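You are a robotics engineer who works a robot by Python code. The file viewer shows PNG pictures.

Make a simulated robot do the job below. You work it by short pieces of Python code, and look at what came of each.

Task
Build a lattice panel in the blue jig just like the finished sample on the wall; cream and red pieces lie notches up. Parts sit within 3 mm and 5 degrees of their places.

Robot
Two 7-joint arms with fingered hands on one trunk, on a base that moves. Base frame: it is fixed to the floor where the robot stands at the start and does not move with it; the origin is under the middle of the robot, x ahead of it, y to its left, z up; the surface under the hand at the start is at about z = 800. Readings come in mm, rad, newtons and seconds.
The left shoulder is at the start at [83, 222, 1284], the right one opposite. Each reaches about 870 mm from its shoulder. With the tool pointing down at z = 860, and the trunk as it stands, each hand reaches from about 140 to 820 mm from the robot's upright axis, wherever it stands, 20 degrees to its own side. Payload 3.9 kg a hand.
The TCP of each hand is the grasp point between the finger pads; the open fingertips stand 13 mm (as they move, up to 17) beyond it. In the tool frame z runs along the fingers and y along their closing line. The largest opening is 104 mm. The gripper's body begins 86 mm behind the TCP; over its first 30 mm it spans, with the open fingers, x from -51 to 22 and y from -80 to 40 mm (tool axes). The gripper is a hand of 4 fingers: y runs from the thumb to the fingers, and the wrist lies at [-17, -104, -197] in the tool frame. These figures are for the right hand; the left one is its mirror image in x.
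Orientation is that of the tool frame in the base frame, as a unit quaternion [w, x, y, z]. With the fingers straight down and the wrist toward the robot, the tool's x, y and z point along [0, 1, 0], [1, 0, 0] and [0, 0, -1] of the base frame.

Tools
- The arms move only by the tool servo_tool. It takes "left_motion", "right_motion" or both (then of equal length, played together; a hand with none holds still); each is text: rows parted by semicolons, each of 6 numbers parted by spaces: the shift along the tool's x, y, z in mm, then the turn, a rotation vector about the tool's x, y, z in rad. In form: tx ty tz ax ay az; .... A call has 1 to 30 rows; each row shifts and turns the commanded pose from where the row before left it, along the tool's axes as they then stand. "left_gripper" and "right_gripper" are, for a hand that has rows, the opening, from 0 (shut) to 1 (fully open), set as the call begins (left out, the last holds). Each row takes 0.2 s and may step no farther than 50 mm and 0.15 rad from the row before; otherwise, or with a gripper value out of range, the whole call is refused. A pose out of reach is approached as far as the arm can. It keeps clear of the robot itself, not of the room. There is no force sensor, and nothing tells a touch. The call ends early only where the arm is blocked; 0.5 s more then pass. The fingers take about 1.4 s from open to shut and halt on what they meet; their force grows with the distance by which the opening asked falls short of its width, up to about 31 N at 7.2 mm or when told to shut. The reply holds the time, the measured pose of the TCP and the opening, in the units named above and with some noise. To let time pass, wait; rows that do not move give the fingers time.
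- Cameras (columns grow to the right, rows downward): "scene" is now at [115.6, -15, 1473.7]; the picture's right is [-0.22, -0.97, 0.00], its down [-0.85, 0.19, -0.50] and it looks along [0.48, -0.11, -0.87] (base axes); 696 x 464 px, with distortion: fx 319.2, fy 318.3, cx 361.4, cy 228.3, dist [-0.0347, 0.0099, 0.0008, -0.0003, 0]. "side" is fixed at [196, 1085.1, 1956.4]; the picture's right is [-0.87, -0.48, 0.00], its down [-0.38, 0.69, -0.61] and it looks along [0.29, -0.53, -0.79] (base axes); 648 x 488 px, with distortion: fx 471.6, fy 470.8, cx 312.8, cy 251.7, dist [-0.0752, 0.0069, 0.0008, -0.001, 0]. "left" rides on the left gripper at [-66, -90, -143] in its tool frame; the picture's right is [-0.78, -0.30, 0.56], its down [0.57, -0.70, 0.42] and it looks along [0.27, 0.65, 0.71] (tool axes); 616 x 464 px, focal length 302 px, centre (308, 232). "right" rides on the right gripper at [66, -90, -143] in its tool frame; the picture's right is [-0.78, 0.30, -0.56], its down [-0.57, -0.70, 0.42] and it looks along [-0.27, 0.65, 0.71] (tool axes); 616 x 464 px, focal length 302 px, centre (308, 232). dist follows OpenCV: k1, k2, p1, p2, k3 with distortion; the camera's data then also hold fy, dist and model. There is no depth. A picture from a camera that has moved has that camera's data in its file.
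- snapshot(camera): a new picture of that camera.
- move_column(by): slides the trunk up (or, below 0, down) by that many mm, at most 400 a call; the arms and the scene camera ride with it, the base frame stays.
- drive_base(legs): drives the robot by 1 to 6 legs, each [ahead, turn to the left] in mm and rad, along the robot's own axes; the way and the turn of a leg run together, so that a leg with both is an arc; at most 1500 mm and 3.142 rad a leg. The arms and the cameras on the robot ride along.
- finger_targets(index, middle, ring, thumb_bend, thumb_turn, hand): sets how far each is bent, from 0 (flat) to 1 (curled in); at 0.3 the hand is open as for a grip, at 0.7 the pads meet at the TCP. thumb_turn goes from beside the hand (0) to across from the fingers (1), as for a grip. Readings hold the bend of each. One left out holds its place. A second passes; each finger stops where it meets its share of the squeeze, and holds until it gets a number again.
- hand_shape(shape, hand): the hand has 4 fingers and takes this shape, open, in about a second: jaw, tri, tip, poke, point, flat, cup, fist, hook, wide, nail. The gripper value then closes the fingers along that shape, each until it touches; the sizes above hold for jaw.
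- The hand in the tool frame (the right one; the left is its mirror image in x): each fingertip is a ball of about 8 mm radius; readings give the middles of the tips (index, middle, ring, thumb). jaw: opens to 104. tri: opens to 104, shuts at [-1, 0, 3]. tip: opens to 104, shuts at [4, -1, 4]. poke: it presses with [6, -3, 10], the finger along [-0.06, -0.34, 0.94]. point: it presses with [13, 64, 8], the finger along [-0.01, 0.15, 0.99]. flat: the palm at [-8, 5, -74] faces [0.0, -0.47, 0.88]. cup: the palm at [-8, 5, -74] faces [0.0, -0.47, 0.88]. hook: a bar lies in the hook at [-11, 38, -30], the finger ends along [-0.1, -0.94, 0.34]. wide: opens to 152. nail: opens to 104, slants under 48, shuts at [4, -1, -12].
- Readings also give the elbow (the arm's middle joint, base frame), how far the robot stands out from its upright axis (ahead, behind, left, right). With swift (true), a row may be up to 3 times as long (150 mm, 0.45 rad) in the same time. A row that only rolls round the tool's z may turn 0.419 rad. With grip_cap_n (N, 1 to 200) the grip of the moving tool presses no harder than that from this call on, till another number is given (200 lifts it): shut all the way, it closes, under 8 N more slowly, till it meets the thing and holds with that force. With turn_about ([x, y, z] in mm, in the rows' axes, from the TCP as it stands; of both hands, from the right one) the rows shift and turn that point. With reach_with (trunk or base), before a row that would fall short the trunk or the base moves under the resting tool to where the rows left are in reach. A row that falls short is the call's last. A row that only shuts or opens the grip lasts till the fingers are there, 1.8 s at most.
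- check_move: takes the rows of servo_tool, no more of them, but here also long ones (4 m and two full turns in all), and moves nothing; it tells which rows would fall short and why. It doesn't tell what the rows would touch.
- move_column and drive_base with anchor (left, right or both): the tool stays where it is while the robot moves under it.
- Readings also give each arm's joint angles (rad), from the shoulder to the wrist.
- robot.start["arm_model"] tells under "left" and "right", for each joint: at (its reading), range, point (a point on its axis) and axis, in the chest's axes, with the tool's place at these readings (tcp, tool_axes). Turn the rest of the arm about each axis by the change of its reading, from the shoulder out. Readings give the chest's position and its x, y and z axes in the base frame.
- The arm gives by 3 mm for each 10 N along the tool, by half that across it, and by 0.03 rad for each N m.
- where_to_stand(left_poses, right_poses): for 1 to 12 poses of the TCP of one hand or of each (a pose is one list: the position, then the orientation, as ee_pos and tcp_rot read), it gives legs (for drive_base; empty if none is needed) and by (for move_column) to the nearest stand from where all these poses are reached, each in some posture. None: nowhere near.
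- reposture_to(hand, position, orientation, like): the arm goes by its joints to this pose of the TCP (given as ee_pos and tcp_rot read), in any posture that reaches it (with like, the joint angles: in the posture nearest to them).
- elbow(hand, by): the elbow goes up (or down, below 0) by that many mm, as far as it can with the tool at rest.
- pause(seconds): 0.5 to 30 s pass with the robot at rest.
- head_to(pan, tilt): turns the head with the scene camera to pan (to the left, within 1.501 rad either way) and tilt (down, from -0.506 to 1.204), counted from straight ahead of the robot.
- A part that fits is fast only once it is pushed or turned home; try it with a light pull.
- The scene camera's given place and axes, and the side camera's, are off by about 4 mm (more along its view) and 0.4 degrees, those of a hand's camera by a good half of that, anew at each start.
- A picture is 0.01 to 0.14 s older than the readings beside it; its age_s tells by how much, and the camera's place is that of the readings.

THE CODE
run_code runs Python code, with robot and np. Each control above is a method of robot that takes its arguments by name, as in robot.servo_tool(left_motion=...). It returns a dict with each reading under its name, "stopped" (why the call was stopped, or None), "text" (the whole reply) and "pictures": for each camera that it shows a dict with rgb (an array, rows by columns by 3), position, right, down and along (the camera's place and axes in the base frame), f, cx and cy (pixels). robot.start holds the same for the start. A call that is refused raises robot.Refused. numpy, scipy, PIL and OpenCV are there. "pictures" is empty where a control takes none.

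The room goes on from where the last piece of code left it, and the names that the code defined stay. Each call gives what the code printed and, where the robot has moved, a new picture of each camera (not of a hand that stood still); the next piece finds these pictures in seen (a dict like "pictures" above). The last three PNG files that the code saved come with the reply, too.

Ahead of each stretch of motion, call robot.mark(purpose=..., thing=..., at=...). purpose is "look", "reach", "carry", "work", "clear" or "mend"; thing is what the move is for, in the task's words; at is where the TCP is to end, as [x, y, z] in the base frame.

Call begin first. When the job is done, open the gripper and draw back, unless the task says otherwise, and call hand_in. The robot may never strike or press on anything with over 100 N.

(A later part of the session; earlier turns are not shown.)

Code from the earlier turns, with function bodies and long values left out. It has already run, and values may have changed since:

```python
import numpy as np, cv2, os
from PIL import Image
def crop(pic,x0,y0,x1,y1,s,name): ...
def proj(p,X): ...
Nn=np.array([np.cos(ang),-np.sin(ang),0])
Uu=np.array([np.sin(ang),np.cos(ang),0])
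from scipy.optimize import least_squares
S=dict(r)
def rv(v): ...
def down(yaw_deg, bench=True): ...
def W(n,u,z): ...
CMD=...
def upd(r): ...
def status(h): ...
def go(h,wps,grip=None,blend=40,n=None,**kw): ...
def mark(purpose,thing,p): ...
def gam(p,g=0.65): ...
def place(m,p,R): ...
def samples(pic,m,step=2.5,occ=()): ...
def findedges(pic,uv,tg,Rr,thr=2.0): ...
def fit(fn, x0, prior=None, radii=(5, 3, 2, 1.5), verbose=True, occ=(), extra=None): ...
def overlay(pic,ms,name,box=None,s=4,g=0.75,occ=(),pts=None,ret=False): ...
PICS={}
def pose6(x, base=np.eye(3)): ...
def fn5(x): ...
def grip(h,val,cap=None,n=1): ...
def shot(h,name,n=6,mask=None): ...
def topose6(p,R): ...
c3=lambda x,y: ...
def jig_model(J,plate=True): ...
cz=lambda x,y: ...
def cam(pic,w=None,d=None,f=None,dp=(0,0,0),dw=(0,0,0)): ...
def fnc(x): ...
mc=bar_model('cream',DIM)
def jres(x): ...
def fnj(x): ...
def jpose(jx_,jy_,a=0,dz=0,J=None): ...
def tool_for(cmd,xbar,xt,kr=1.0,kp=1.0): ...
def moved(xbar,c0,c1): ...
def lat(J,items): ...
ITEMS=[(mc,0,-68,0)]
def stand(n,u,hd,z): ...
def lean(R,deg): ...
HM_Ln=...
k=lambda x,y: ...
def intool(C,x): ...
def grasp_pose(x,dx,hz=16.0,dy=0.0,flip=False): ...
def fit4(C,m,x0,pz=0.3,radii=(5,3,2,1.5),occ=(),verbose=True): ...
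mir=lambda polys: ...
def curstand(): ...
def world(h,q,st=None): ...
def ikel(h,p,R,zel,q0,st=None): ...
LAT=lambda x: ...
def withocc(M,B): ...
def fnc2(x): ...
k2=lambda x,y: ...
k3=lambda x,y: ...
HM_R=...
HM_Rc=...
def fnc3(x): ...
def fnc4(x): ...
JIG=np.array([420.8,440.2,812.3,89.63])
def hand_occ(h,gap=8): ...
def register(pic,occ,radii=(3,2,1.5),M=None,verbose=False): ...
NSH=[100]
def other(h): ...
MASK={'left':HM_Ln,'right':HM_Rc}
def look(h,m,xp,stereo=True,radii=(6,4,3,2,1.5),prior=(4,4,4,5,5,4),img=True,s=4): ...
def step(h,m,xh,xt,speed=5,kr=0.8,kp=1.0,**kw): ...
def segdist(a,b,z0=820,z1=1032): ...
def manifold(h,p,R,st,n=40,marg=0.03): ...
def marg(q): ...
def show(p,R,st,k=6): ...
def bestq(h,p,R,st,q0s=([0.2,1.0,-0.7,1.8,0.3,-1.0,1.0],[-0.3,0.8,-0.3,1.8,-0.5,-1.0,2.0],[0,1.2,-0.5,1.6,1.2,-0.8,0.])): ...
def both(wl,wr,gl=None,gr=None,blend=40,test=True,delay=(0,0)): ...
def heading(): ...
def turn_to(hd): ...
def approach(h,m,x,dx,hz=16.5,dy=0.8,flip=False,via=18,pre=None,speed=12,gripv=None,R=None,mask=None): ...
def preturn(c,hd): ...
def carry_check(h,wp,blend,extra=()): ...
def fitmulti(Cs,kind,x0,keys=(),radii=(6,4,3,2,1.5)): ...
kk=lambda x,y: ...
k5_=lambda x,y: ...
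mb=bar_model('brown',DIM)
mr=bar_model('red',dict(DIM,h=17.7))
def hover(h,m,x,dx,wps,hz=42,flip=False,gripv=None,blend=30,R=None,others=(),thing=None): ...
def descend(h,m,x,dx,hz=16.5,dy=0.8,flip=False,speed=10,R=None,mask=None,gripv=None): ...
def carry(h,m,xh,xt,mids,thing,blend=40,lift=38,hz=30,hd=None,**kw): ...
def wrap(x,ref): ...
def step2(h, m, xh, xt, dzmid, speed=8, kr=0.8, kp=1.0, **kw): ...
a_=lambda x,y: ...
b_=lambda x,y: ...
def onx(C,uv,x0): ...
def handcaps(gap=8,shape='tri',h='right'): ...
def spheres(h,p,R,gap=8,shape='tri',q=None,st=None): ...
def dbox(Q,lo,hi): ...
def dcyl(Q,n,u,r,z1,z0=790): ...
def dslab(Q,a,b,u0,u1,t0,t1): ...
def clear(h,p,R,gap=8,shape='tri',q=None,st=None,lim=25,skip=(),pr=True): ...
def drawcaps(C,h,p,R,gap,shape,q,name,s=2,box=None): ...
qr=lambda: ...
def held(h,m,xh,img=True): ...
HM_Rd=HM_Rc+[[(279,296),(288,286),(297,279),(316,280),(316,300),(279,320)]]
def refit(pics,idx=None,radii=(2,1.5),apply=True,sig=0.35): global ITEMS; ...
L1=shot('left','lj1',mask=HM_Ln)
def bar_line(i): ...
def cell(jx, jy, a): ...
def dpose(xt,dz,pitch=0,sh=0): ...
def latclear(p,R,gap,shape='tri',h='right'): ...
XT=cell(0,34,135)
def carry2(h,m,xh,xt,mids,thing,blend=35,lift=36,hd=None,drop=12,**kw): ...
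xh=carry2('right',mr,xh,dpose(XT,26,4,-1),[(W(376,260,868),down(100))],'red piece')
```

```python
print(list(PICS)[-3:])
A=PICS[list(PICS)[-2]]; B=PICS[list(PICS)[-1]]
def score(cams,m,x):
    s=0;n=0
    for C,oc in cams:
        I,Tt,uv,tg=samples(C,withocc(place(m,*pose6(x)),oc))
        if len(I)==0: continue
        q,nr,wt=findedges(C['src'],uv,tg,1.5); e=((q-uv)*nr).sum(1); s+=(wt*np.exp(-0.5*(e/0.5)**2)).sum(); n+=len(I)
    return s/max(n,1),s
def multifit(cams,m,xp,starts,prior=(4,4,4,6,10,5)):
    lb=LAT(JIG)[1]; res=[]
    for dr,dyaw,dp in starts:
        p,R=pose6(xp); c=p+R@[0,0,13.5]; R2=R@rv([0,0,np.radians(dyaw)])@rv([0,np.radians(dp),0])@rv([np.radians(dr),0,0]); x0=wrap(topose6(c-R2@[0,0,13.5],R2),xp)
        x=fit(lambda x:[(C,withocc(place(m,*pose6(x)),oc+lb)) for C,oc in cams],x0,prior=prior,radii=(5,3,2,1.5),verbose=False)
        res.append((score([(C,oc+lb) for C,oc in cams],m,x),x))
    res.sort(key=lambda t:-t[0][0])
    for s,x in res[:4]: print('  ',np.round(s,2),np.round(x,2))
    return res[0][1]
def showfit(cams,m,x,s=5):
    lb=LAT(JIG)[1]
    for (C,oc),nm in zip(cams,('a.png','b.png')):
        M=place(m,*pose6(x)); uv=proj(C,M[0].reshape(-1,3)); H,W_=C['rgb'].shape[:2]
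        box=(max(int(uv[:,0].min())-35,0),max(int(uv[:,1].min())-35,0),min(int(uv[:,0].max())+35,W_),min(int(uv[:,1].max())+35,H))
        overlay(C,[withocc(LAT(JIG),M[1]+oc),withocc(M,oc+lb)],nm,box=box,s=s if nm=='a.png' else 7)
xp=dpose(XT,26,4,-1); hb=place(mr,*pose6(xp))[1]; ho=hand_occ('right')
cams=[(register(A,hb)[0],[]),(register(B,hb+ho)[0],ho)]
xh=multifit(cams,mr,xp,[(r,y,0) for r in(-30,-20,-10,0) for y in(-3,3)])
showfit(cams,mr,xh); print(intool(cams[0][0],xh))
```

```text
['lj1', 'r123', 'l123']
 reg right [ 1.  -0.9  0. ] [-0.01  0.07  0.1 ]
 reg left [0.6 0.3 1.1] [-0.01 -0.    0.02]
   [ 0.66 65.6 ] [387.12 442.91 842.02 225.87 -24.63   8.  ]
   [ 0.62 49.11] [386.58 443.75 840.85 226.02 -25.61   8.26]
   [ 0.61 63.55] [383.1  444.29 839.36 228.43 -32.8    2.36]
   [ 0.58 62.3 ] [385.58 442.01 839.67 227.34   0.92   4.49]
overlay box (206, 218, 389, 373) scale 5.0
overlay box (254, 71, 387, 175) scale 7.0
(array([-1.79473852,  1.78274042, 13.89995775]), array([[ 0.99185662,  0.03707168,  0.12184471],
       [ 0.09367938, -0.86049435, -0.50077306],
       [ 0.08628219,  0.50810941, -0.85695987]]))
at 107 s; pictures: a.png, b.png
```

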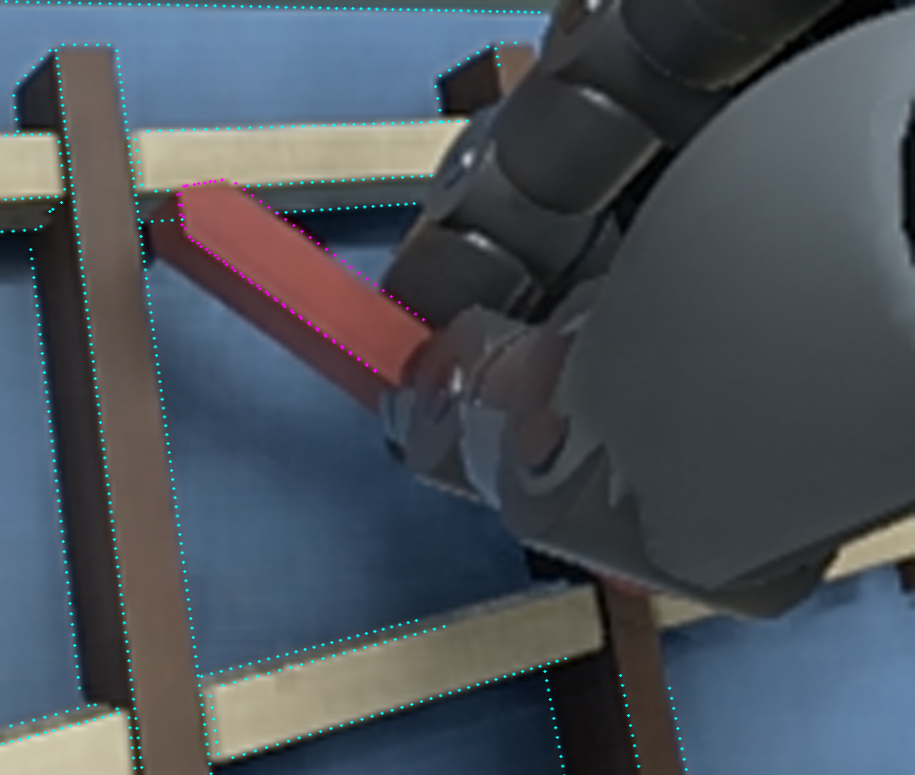

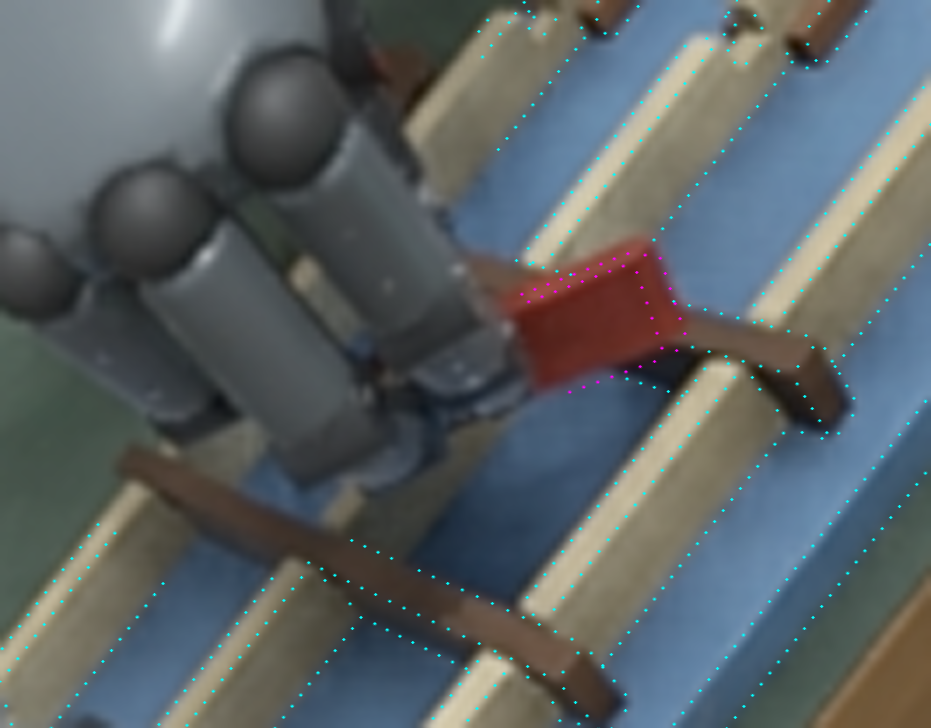

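```python
E=mr[0]; V=np.unique(np.round(E.reshape(-1,3),2),axis=0); print(V[V[:,0]>0].tolist())
crop(gam(A,0.5),225,243,305,308,14,'a.png'); crop(gam(B,0.5),315,95,360,135,22,'b.png')
```

```text
[[4.5, -4.0, 8.85], [4.5, -4.0, 16.7], [4.5, 4.0, 8.85], [4.5, 4.0, 16.7], [5.0, -4.0, 17.4], [5.0, 4.0, 17.4], [5.5, -4.0, 17.7], [5.5, 4.0, 17.7], [37.75, -4.0, 0.0], [37.75, -4.0, 17.7], [37.75, 4.0, 0.0], [37.75, 4.0, 17.7], [41.75, 0.0, 0.0], [41.75, 0.0, 17.7]]
at 107 s; pictures: a.png, b.png
```

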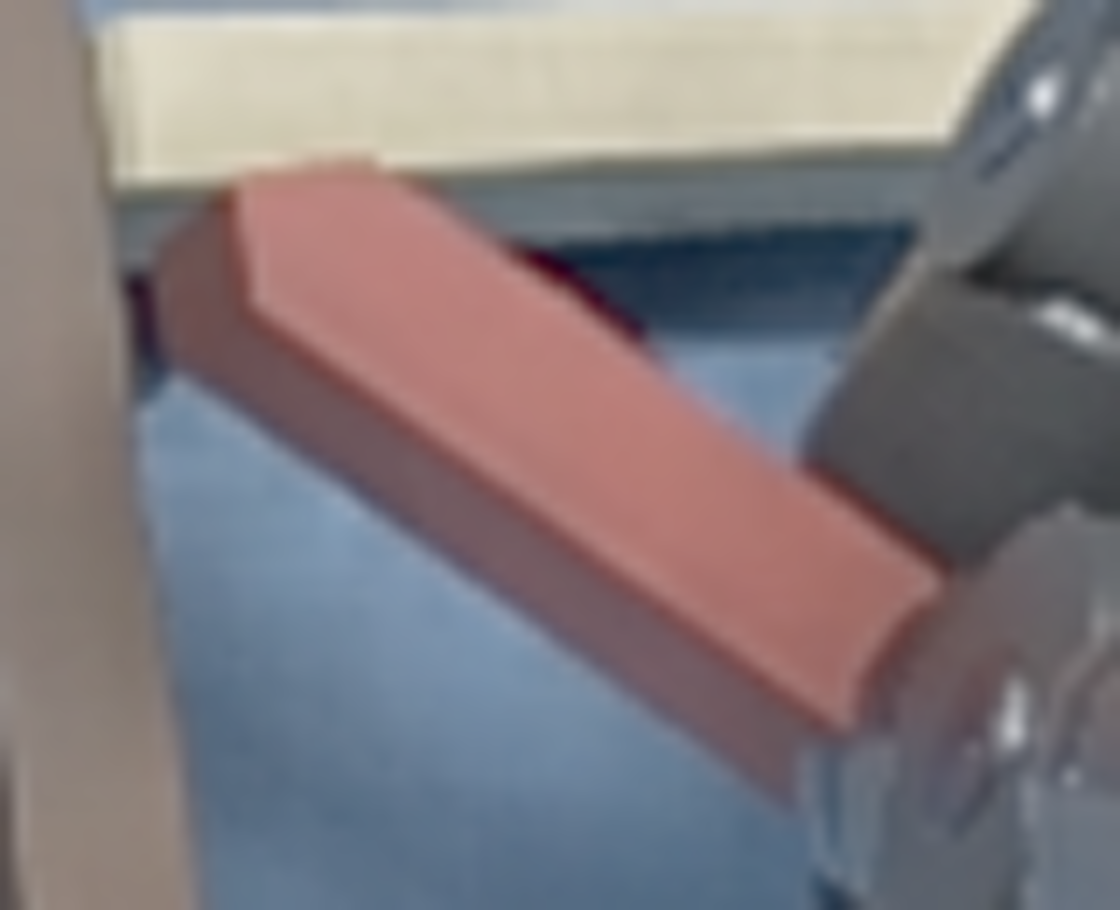

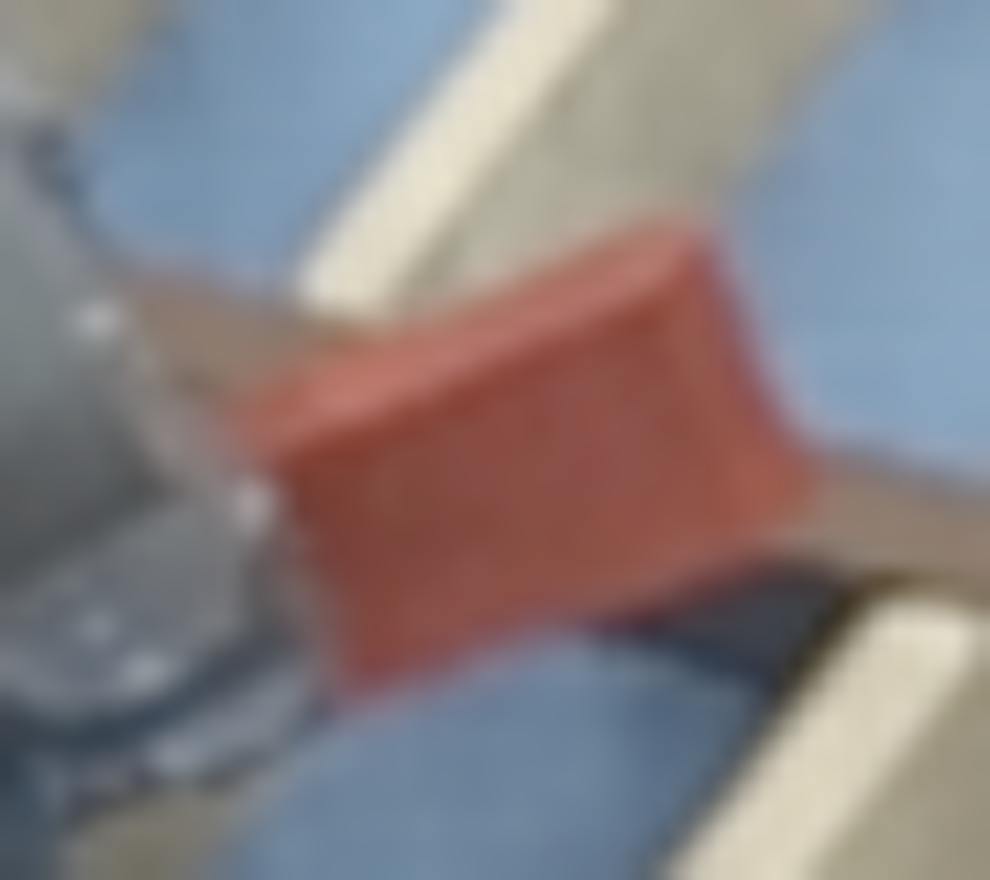

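```python
a_=lambda x,y:(225+x/14,243+y/14); b_=lambda x,y:(315+x/22,95+y/22)
CA,CB=cams[0][0],cams[1][0]
obs=[(CA,(41.75,0,17.7),a_(235,180)),(CA,(37.75,4,17.7),a_(252,300)),(CA,(37.75,-4,17.7),a_(368,158)),(CA,(5.2,4,17.6),a_(845,730)),(CA,(5.2,-4,17.6),a_(945,585)),(CA,(41.75,0,0),a_(152,255)),(CA,(37.75,4,0),a_(165,360)),(CB,(41.75,0,17.7),b_(710,230)),(CB,(41.75,0,0),b_(822,480))]
def rs(x):
    p,R=pose6(x); return np.concatenate([proj(C,p+R@np.array(X))-np.array(uv) for C,X,uv in obs])
s=least_squares(rs,xp); print(np.round(s.x,2),np.round(s.fun,1))
lb=LAT(JIG)[1]
xh=fit(lambda x:[(C,withocc(place(mr,*pose6(x)),oc+lb)) for C,oc in cams],s.x,prior=(2,2,2,3,4,3),radii=(2,1.5))
showfit(cams,mr,xh); print(np.round(intool(CA,xh)[0],1),np.round(intool(CA,xh)[1].T,3)); print(np.round(xh-xp,2))
```

```text
[388.17 439.89 837.2  228.16  -9.87   3.36] [-0.6 -0.7 -0.1  0.5 -0.5 -0.6  2.5  1.9  2.1  0.8 -1.6 -1.5 -1.   0.
  0.9  0.7  1.5  1. ]
fit n [70, 28] rms 0.62 x [389.14, 439.53, 839.36, 227.3, -10.49, 4.34] sd [0.19, 0.1, 0.31, 0.29, 0.22, 0.56]
overlay box (200, 218, 386, 372) scale 5.0
overlay box (255, 69, 388, 177) scale 7.0
[-0.3 -1.6 16.9] [[ 0.998  0.063  0.025]
 [ 0.053 -0.957  0.285]
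 [ 0.042 -0.283 -0.958]]
[  1.    -1.42   1.06   2.48 -10.49   0.34]
at 107 s; pictures: a.png, b.png
```

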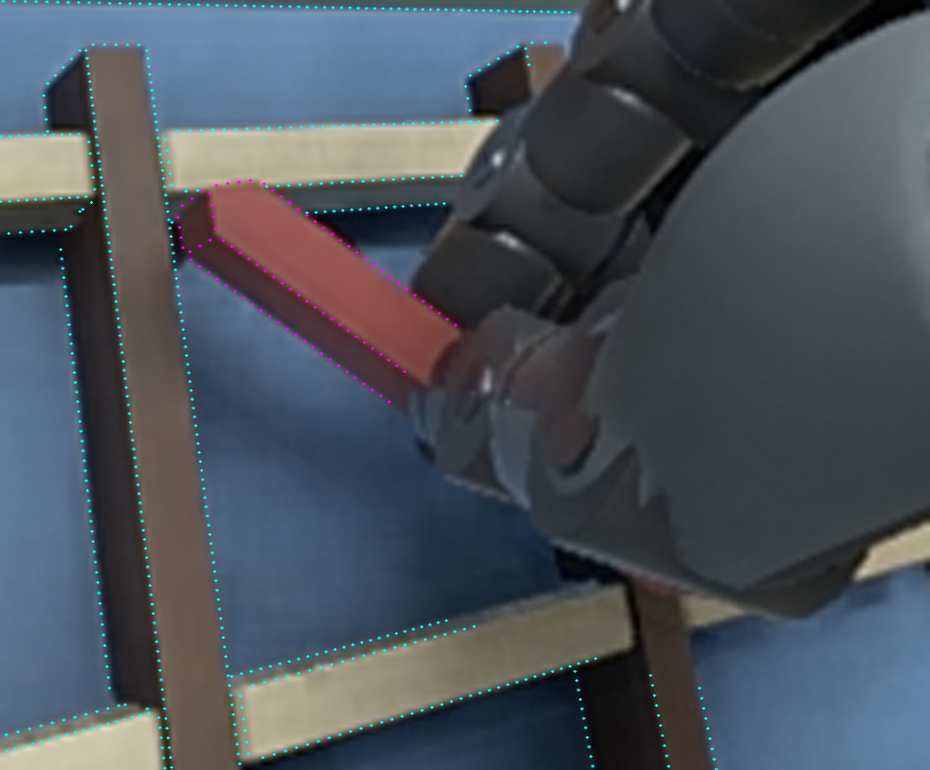

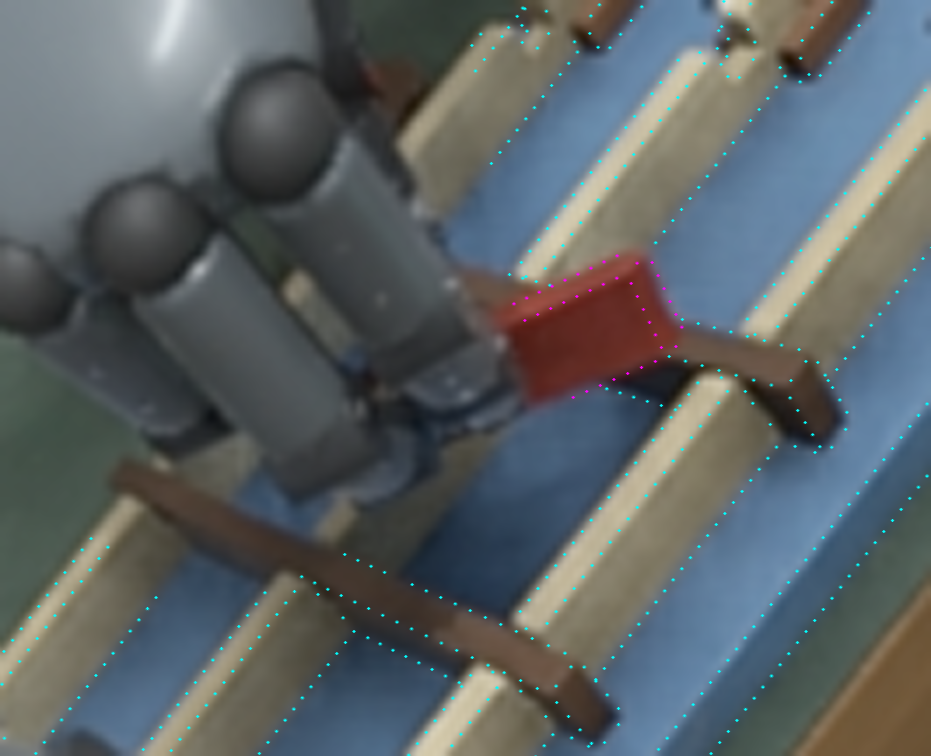

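```python
for kr in(1,0.7):
  for dz in(18,14,11,8):
    c1=tool_for(CMD['right'],xh,dpose(XT,dz),kr); print(kr,dz,latclear(*c1,2),latclear(*c1,14),latclear(*c1,20))
c1=tool_for(CMD['right'],xh,dpose(XT,18.3,4,-1),1); c2=tool_for(CMD['right'],xh,dpose(XT,9),1)
carry_check('right',[c1,c2],5)
```

```text
1 18 {'index': 10.2, 'middle': 7.1, 'thumb': 22.4} {'index': 5.6, 'middle': 4.1, 'thumb': 19.9} {'index': 3.4, 'middle': 2.0, 'thumb': 18.9}
1 14 {'index': 8.0, 'middle': 3.9, 'thumb': 20.5} {'index': 3.7, 'middle': 0.6, 'thumb': 17.6} {'index': 1.4, 'middle': -0.9, 'thumb': 16.3}
1 11 {'index': 6.0, 'middle': 1.7, 'thumb': 18.4} {'index': 1.9, 'middle': -1.7, 'thumb': 16.1} {'index': -0.1, 'middle': -3.5, 'thumb': 14.6}
1 8 {'index': 4.5, 'middle': -1.0, 'thumb': 15.4} {'index': 0.2, 'middle': -3.2, 'thumb': 14.9} {'index': -2.0, 'middle': -5.1, 'thumb': 13.2}
0.7 18 {'index': 10.9, 'middle': 8.4, 'thumb': 21.8} {'index': 6.5, 'middle': 5.0, 'thumb': 19.0} {'index': 4.4, 'middle': 3.1, 'thumb': 17.8}
0.7 14 {'index': 9.0, 'middle': 5.1, 'thumb': 19.8} {'index': 4.4, 'middle': 2.1, 'thumb': 16.7} {'index': 2.1, 'middle': 0.7, 'thumb': 15.3}
0.7 11 {'index': 7.1, 'middle': 3.0, 'thumb': 18.1} {'index': 3.2, 'middle': -0.4, 'thumb': 15.2} {'index': 1.2, 'middle': -1.9, 'thumb': 13.6}
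0.7 8 {'index': 5.5, 'middle': 0.6, 'thumb': 15.1} {'index': 1.3, 'middle': -2.2, 'thumb': 14.0} {'index': -0.8, 'middle': -4.1, 'thumb': 12.2}
2 every row is in reach
at 107 s; pictures: scene, side
```

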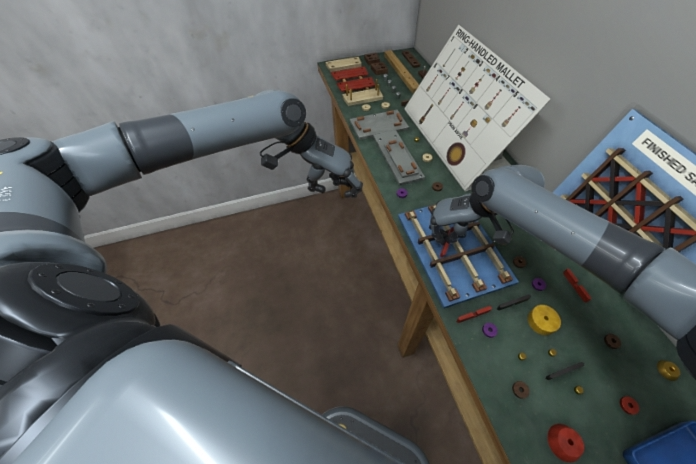

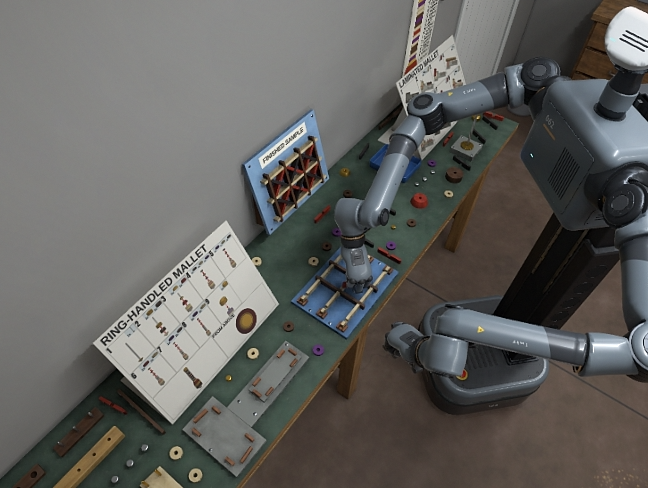

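```python
def look2(h,m,xp,prior=(1.5,1.5,1.5,2.5,4,2.5),radii=(3,2,1.5),multi=False,img=True):
    NSH[0]+=1; A=shot(h,'%s%d'%(h[0],NSH[0]),mask=MASK[h]); hb=place(m,*pose6(xp))[1]
    CA,dA=register(A,hb); p,R=pose6(xp); xp=wrap(topose6(p+dA,R),xp)
    o=other(h); B=shot(o,'%s%d'%(o[0],NSH[0]),mask=MASK[o]); ho=hand_occ(h); CB,dB=register(B,hb+ho); cams=[(CA,[]),(CB,ho)]
    lb=LAT(JIG)[1]
    if multi: xp=multifit(cams,m,xp,[(0,0,0),(-5,0,0),(5,0,0),(-10,0,0),(0,3,0),(0,-3,0),(-5,3,0),(0,0,3),(0,0,-3)],prior=(2,2,1.5,4,6,4)); radii=(2,1.5)
    x=fit(lambda x:[(C,withocc(place(m,*pose6(x)),oc+lb)) for C,oc in cams],xp,prior=prior,radii=radii)
    o_,R_=intool(CA,x); print(' in tool',np.round(o_,1),'axis',np.round(R_[:,0],3),'up',np.round(R_[:,2],3),'score %.2f'%score([(C,oc+lb) for C,oc in cams],m,x)[0])
    if img: showfit(cams,m,x)
    global CAMS; CAMS=cams
    return x
def tips(x,xt):
    p,R=pose6(x); pt,Rt=pose6(xt)
    for s in(1,-1):
        t=Rt.T@(p+R@[41.75*s,0,0]-pt); print('  tip %+d: out %.2f side %.2f height %.1f'%(s,s*t[0]-41.75,t[1],t[2]),end=';')
    print('  roll %.1f'%x[4])
def dstep(h,m,xh,xt,seq,speed=6,kr=0.85,blend=1.0,**kw):
    c0=CMD[h]; cs=[tool_for(c0,xh,dpose(xt,*s),kr) for s in seq]
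    go(h,[(c[0],c[1],speed) for c in cs],blend=blend)
    x=look2(h,m,wrap(moved(xh,c0,cs[-1]),xt),**kw); tips(x,xt); return x
xh=dstep('right',mr,xh,XT,[(23,4,-1),(18.5,4,-1)],speed=5)
```

```text
right t 108.4 nu [382.6 444.4 847.8] yaw 137.42 err [-0.3  0.2  0.5] rot [ 0.45  0.18 -0.05] gap 0.2 stopped None
   tips [[7.0, 4.0, 3.2], [-10.3, 3.3, 4.2], [-29.5, -5.5, -63.8], [0.1, -6.7, 2.1]] q [1.182, 0.36, -1.41, 1.155, 1.527, -0.937, -0.679] elbow [ 424.3   89.7 1184.2] chest [0.7, -1.4, 1277.4]
 reg right [ 0.3 -0.1 -0.6] [0.02 0.02 0.06]
 reg left [0.7 0.3 1. ] [-0.01 -0.    0.03]
fit n [66, 26] rms 0.61 x [388.0, 441.88, 831.11, 225.13, -1.6, 5.15] sd [0.16, 0.11, 0.32, 0.25, 0.24, 0.58]
 in tool [-1.1 -1.2 17.3] axis [0.997 0.062 0.043] up [ 0.058 -0.28  -0.958] score 0.82
overlay box (199, 220, 387, 373) scale 5.0
overlay box (258, 77, 390, 181) scale 7.0
  tip +1: out -1.73 side -0.53 height 15.1;  tip -1: out 1.39 side -0.98 height 22.6;  roll -1.6
at 108 s; pictures: scene, right, side, a.png, b.png
```

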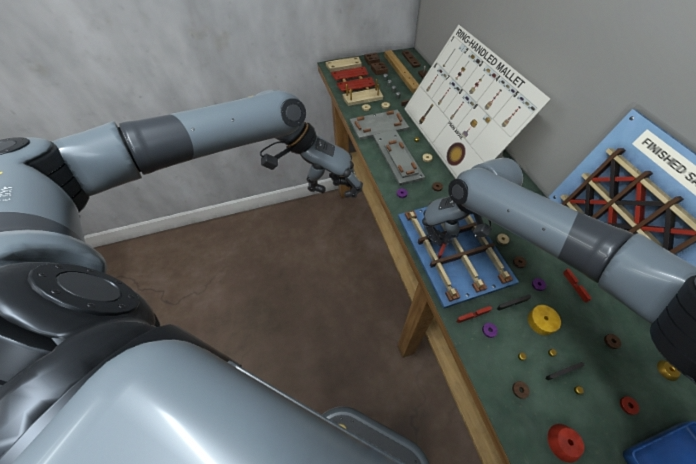

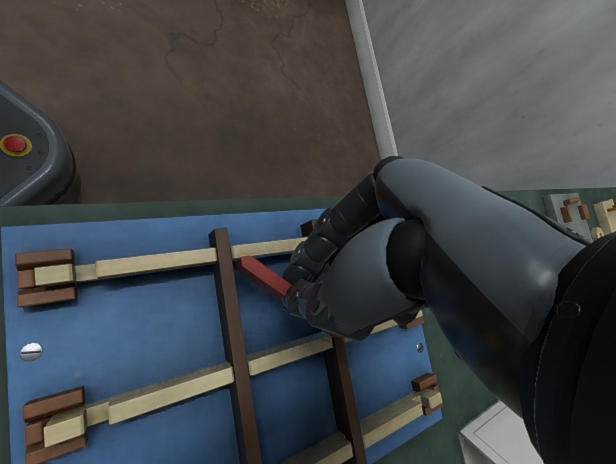

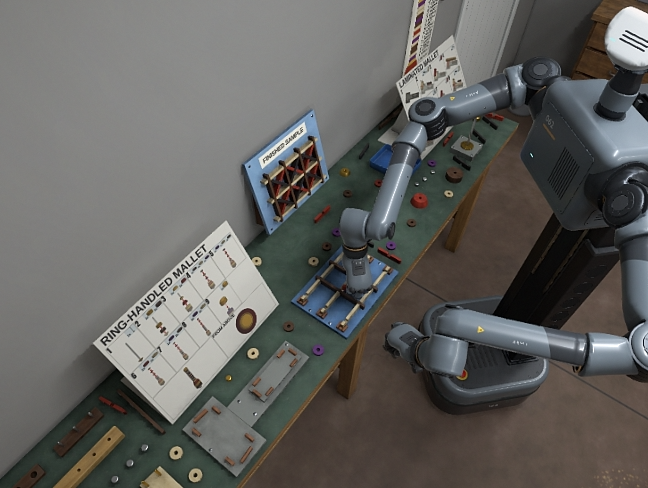

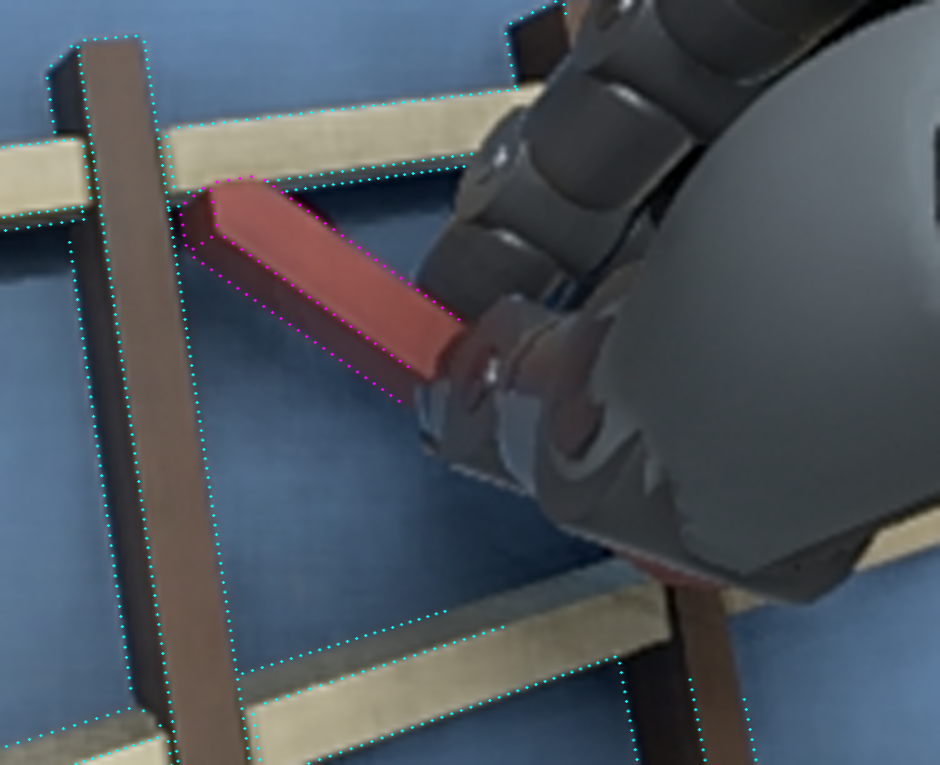

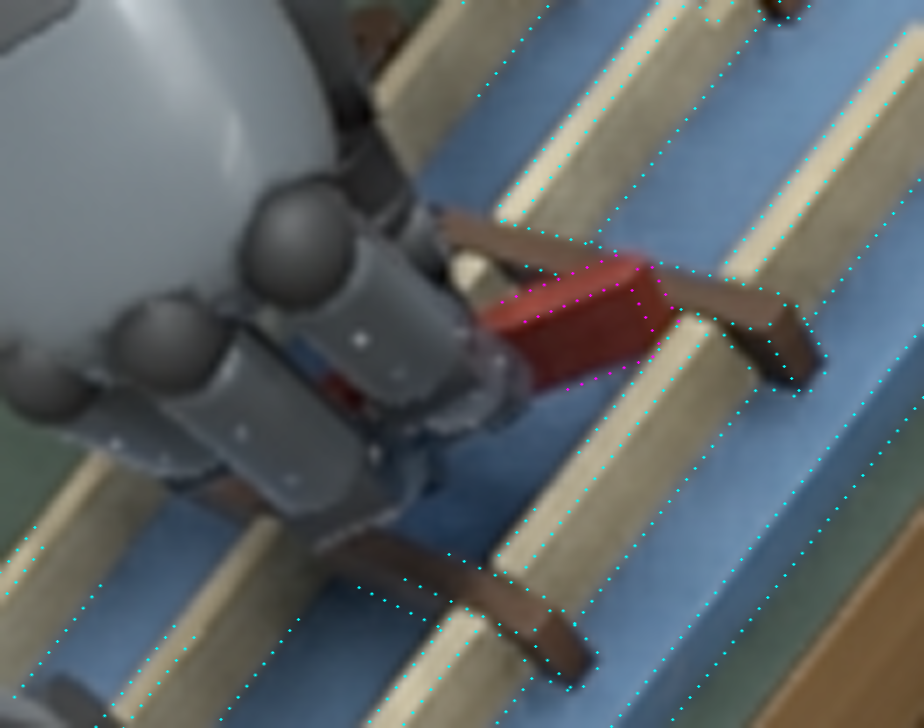

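```python
C=dict(CAMS[0][0]); C.pop('mask')
overlay(C,[LAT(JIG),place(mr,*pose6(xh))],'a.png',box=(295,305,375,355),s=14,g=0.5)
```

```text
overlay box (295, 305, 375, 355) scale 14.0
at 108 s; pictures: a.png
```

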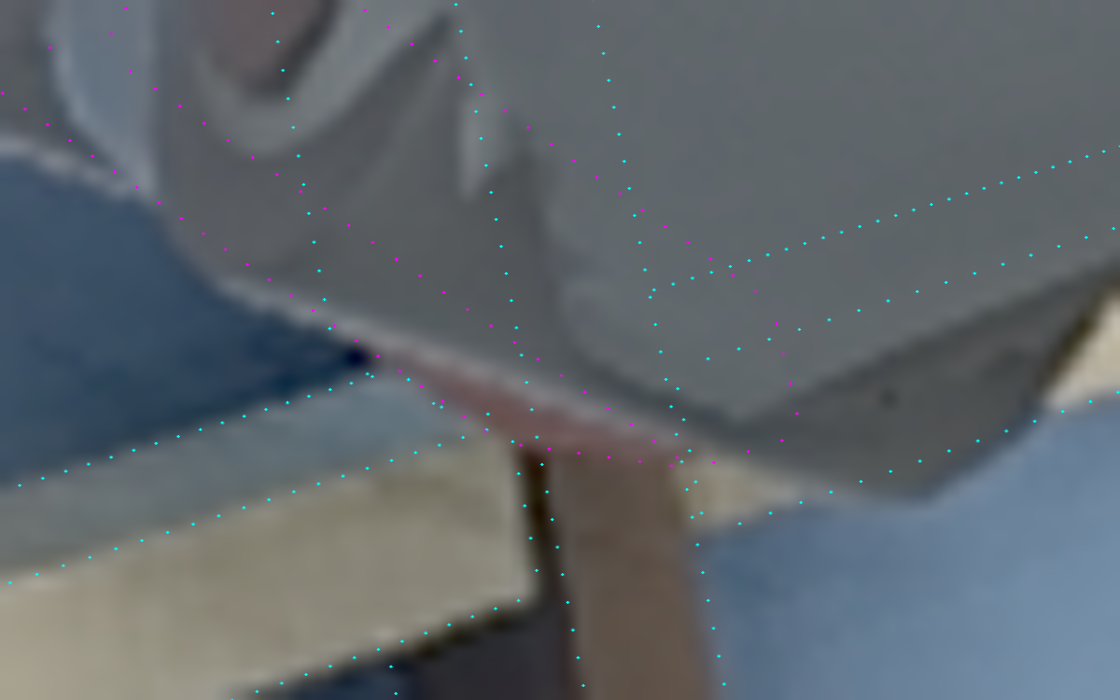

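```python
xh=dstep('right',mr,xh,XT,[(18.6,4,0.45),(15.2,0,0.45),(11.5,0,0.1)],speed=2.5)
```

```text
right t 109.7 nu [383.2 444.7 840.6] yaw 138.64 err [0.2 0.8 0.7] rot [ 0.33  0.32 -0.01] gap 0.2 stopped None
   tips [[7.0, 4.0, 3.2], [-10.3, 3.3, 4.2], [-29.5, -5.5, -63.8], [0.1, -6.7, 2.1]] q [1.19, 0.255, -1.37, 0.956, 1.623, -1.04, -0.791] elbow [ 402.3  108.9 1182.9] chest [0.4, -1.0, 1277.4]
 reg right [ 0.2 -0.1  0. ] [-0.03  0.07 -0.06]
 reg left [0.4 0.6 1. ] [-0.01  0.    0.02]
fit n [62, 24] rms 0.56 x [387.56, 440.15, 824.4, 225.33, -0.0, 0.09] sd [0.2, 0.13, 0.34, 0.27, 0.24, 0.69]
 in tool [-1.  -1.5 16.7] axis [0.997 0.062 0.045] up [ 0.061 -0.276 -0.959] score 0.85
overlay box (199, 220, 387, 373) scale 5.0
overlay box (262, 79, 392, 185) scale 7.0
  tip +1: out -0.03 side 0.53 height 12.0;  tip -1: out 0.03 side -0.22 height 12.2;  roll -0.0
at 110 s; pictures: scene, right, side, a.png, b.png
```

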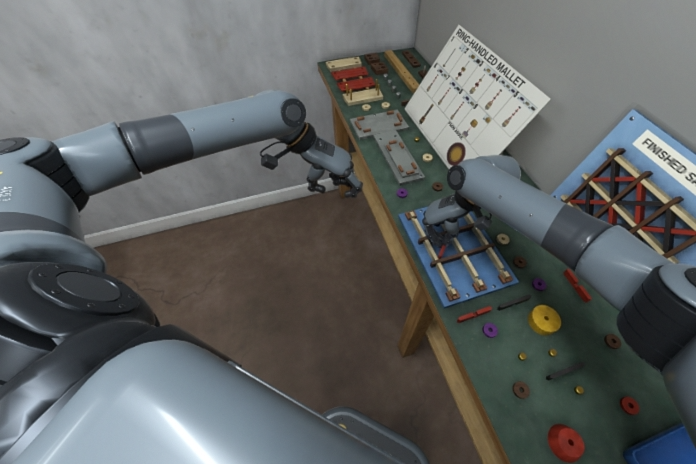

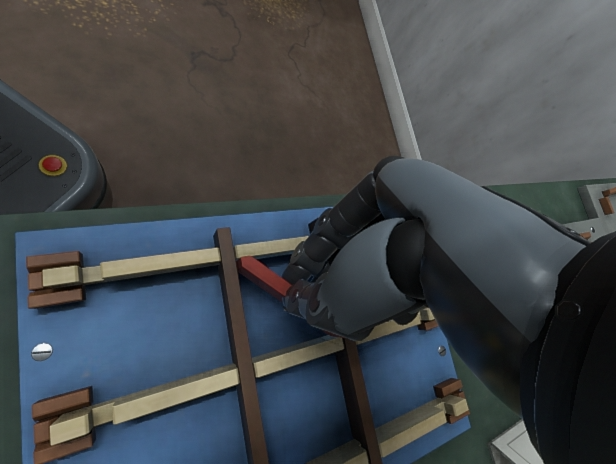

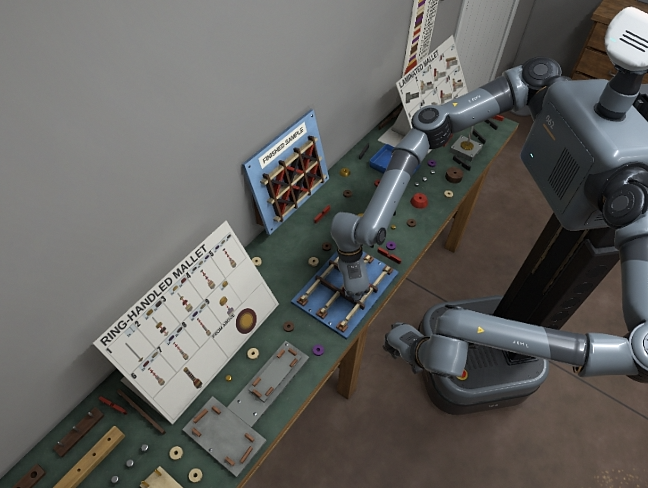

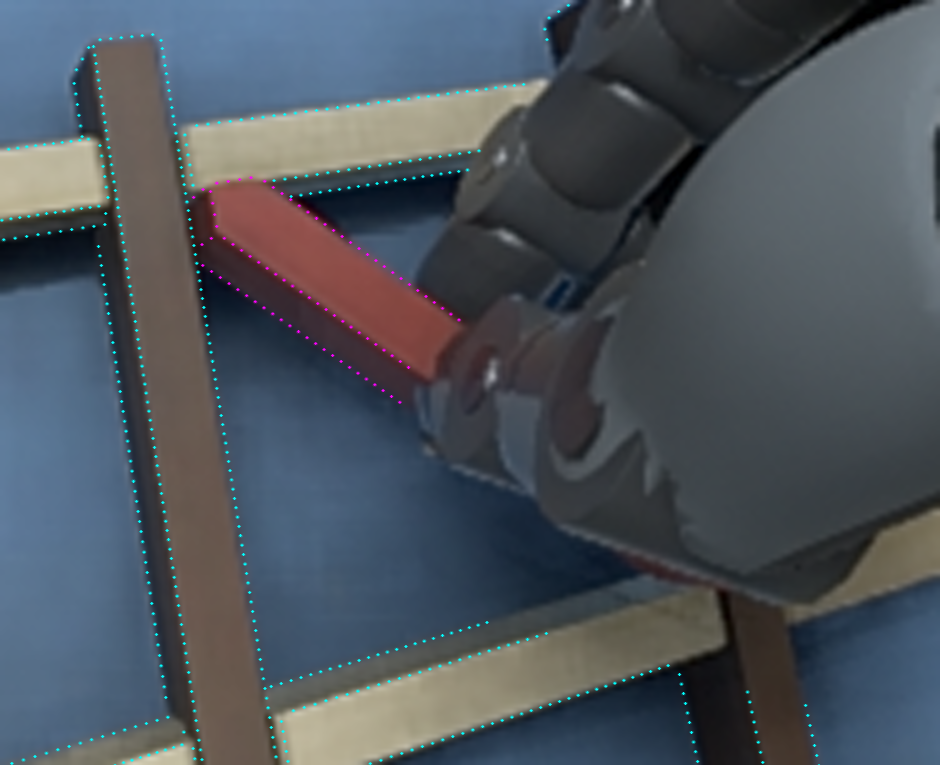

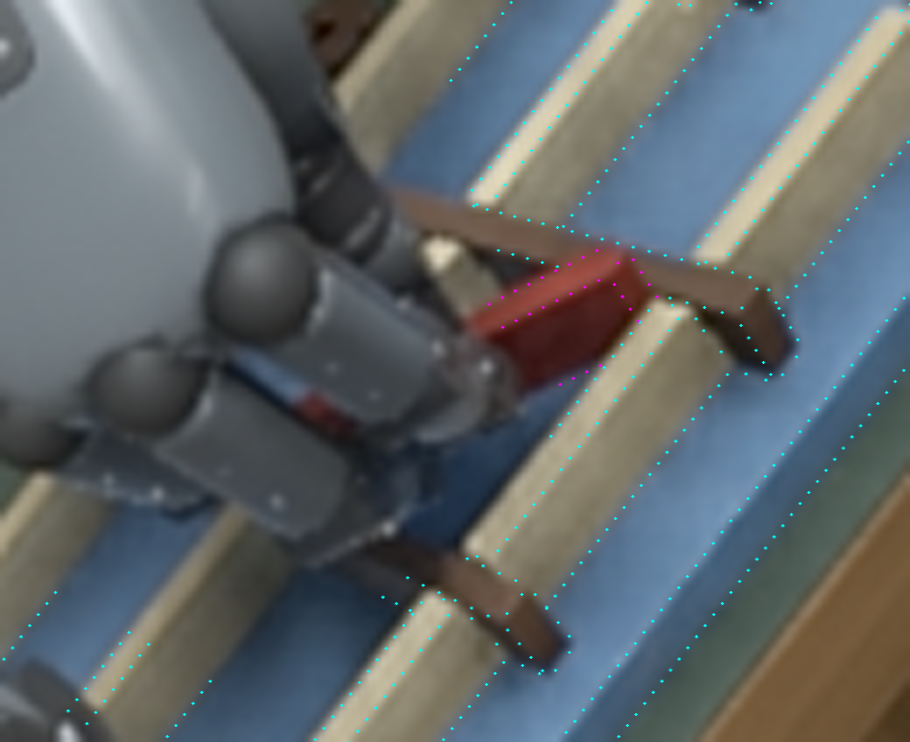

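```python
c=CMD['right']; mark('clear','red piece',c[0]+[0,0,30])
print(S['right_bend'])
r=upd(robot.finger_targets(thumb_bend=0.60,hand='right')); status('right'); print(S['right_bend'])
MASK['right']=HM_R
x=look2('right',mr,dpose(XT,0),prior=(1,1,3,1.5,4,3),radii=(4,3,2,1.5)); tips(x,XT)
```

```text
[0.71, 0.71, 1.0, 0.71, 1.0]
right t 111.0 nu [383.2 444.9 840.7] yaw 138.64 err [0.2 1.  0.8] rot [ 0.33  0.32 -0.01] gap 22.4 stopped None
   tips [[6.1, 5.0, 3.6], [-10.8, 3.8, 2.8], [-29.5, -5.5, -63.8], [-4.4, -30.9, 2.9]] q [1.19, 0.257, -1.37, 0.958, 1.623, -1.04, -0.791] elbow [ 401.   105.2 1180. ] chest [0.5, -0.9, 1277.4]
[0.71, 0.71, 1.0, 0.58, 1.0]
 reg right [ 0.3 -0.6 -0.4] [ 0.05  0.05 -0.06]
 reg left [ 1.  -0.4  0.6] [-0.01 -0.    0.03]
fit n [54, 8] rms 1.11 x [386.63, 440.91, 812.65, 224.01, -5.87, 3.41] sd [0.44, 0.36, 0.95, 0.58, 1.33, 2.01]
 in tool [-1.6  2.9 27.7] axis [0.991 0.1   0.093] up [ 0.124 -0.368 -0.922] score 0.33
overlay box (197, 222, 377, 373) scale 5.0
overlay box (266, 87, 397, 189) scale 7.0
  tip +1: out 0.02 side -1.63 height -2.1;  tip -1: out -0.17 side -0.45 height 2.8;  roll -5.9
at 112 s; pictures: scene, right, side, a.png, b.png
```

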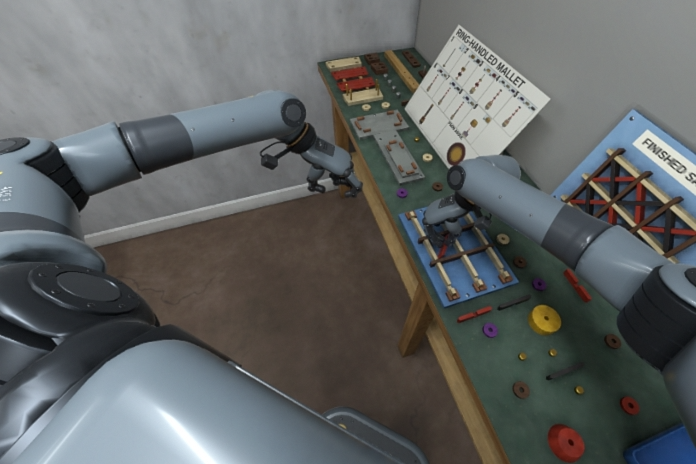

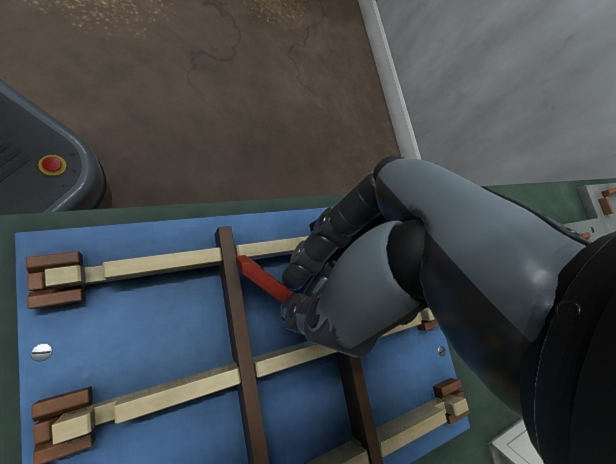

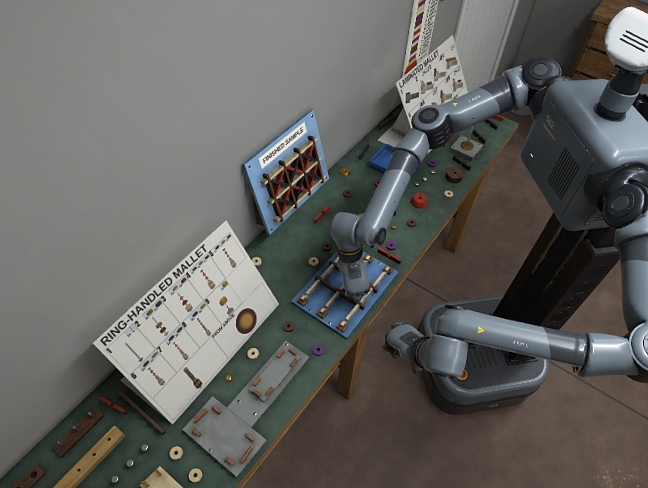

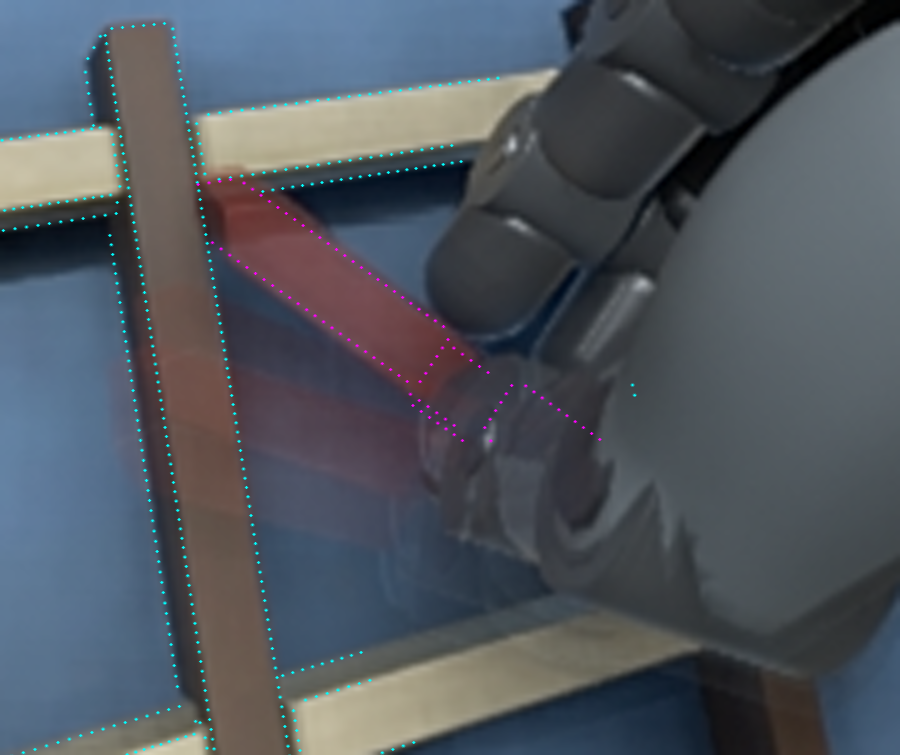

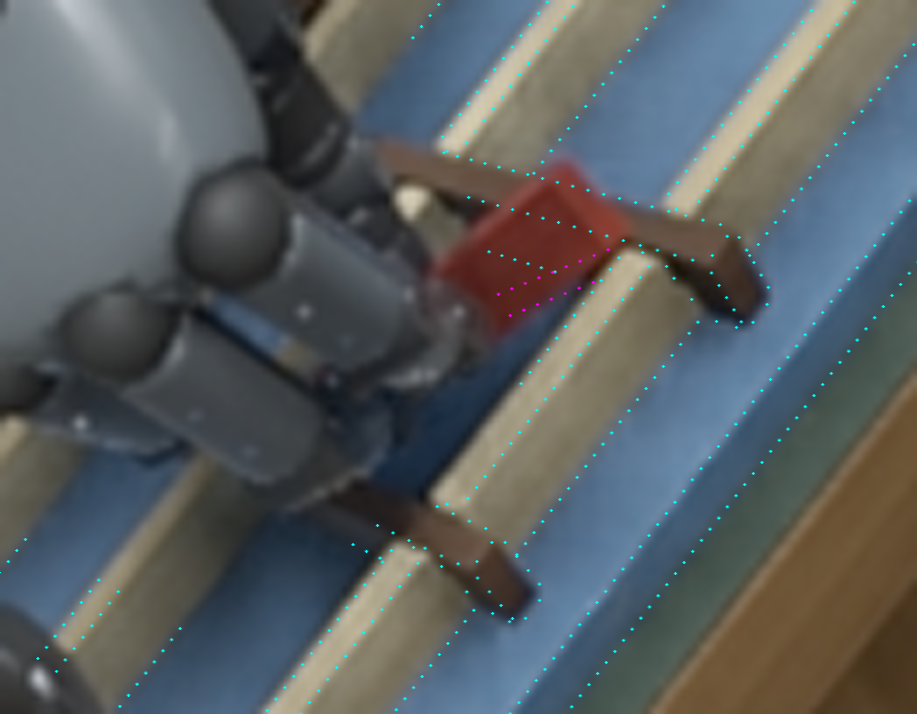

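```python
ims=[];iml=[]
for i in range(4):
    r=robot.snapshot(camera='right'); upd(r); ims.append(r['pictures']['right']['rgb']); print(r.get('clock'),r.get('right_bend'),r.get('right_fingertips'))
    iml.append(robot.snapshot(camera='left')['pictures']['left']['rgb'])
g_=lambda im:np.clip((im/255.)**0.6*265,0,255).astype(np.uint8)
cr=[cv2.resize(g_(im[220:380,200:400]),None,fx=3.5,fy=3.5,interpolation=cv2.INTER_CUBIC) for im in ims]
Image.fromarray(np.vstack([np.hstack(cr[:2]),np.hstack(cr[2:])])).save('a.png')
cr=[cv2.resize(g_(im[70:190,260:400]),None,fx=5,fy=5,interpolation=cv2.INTER_CUBIC) for im in iml]
Image.fromarray(np.vstack([np.hstack(cr[:2]),np.hstack(cr[2:])])).save('b.png')
```

```text
None None None
None None None
None None None
None None None
at 112 s; pictures: a.png, b.png
```

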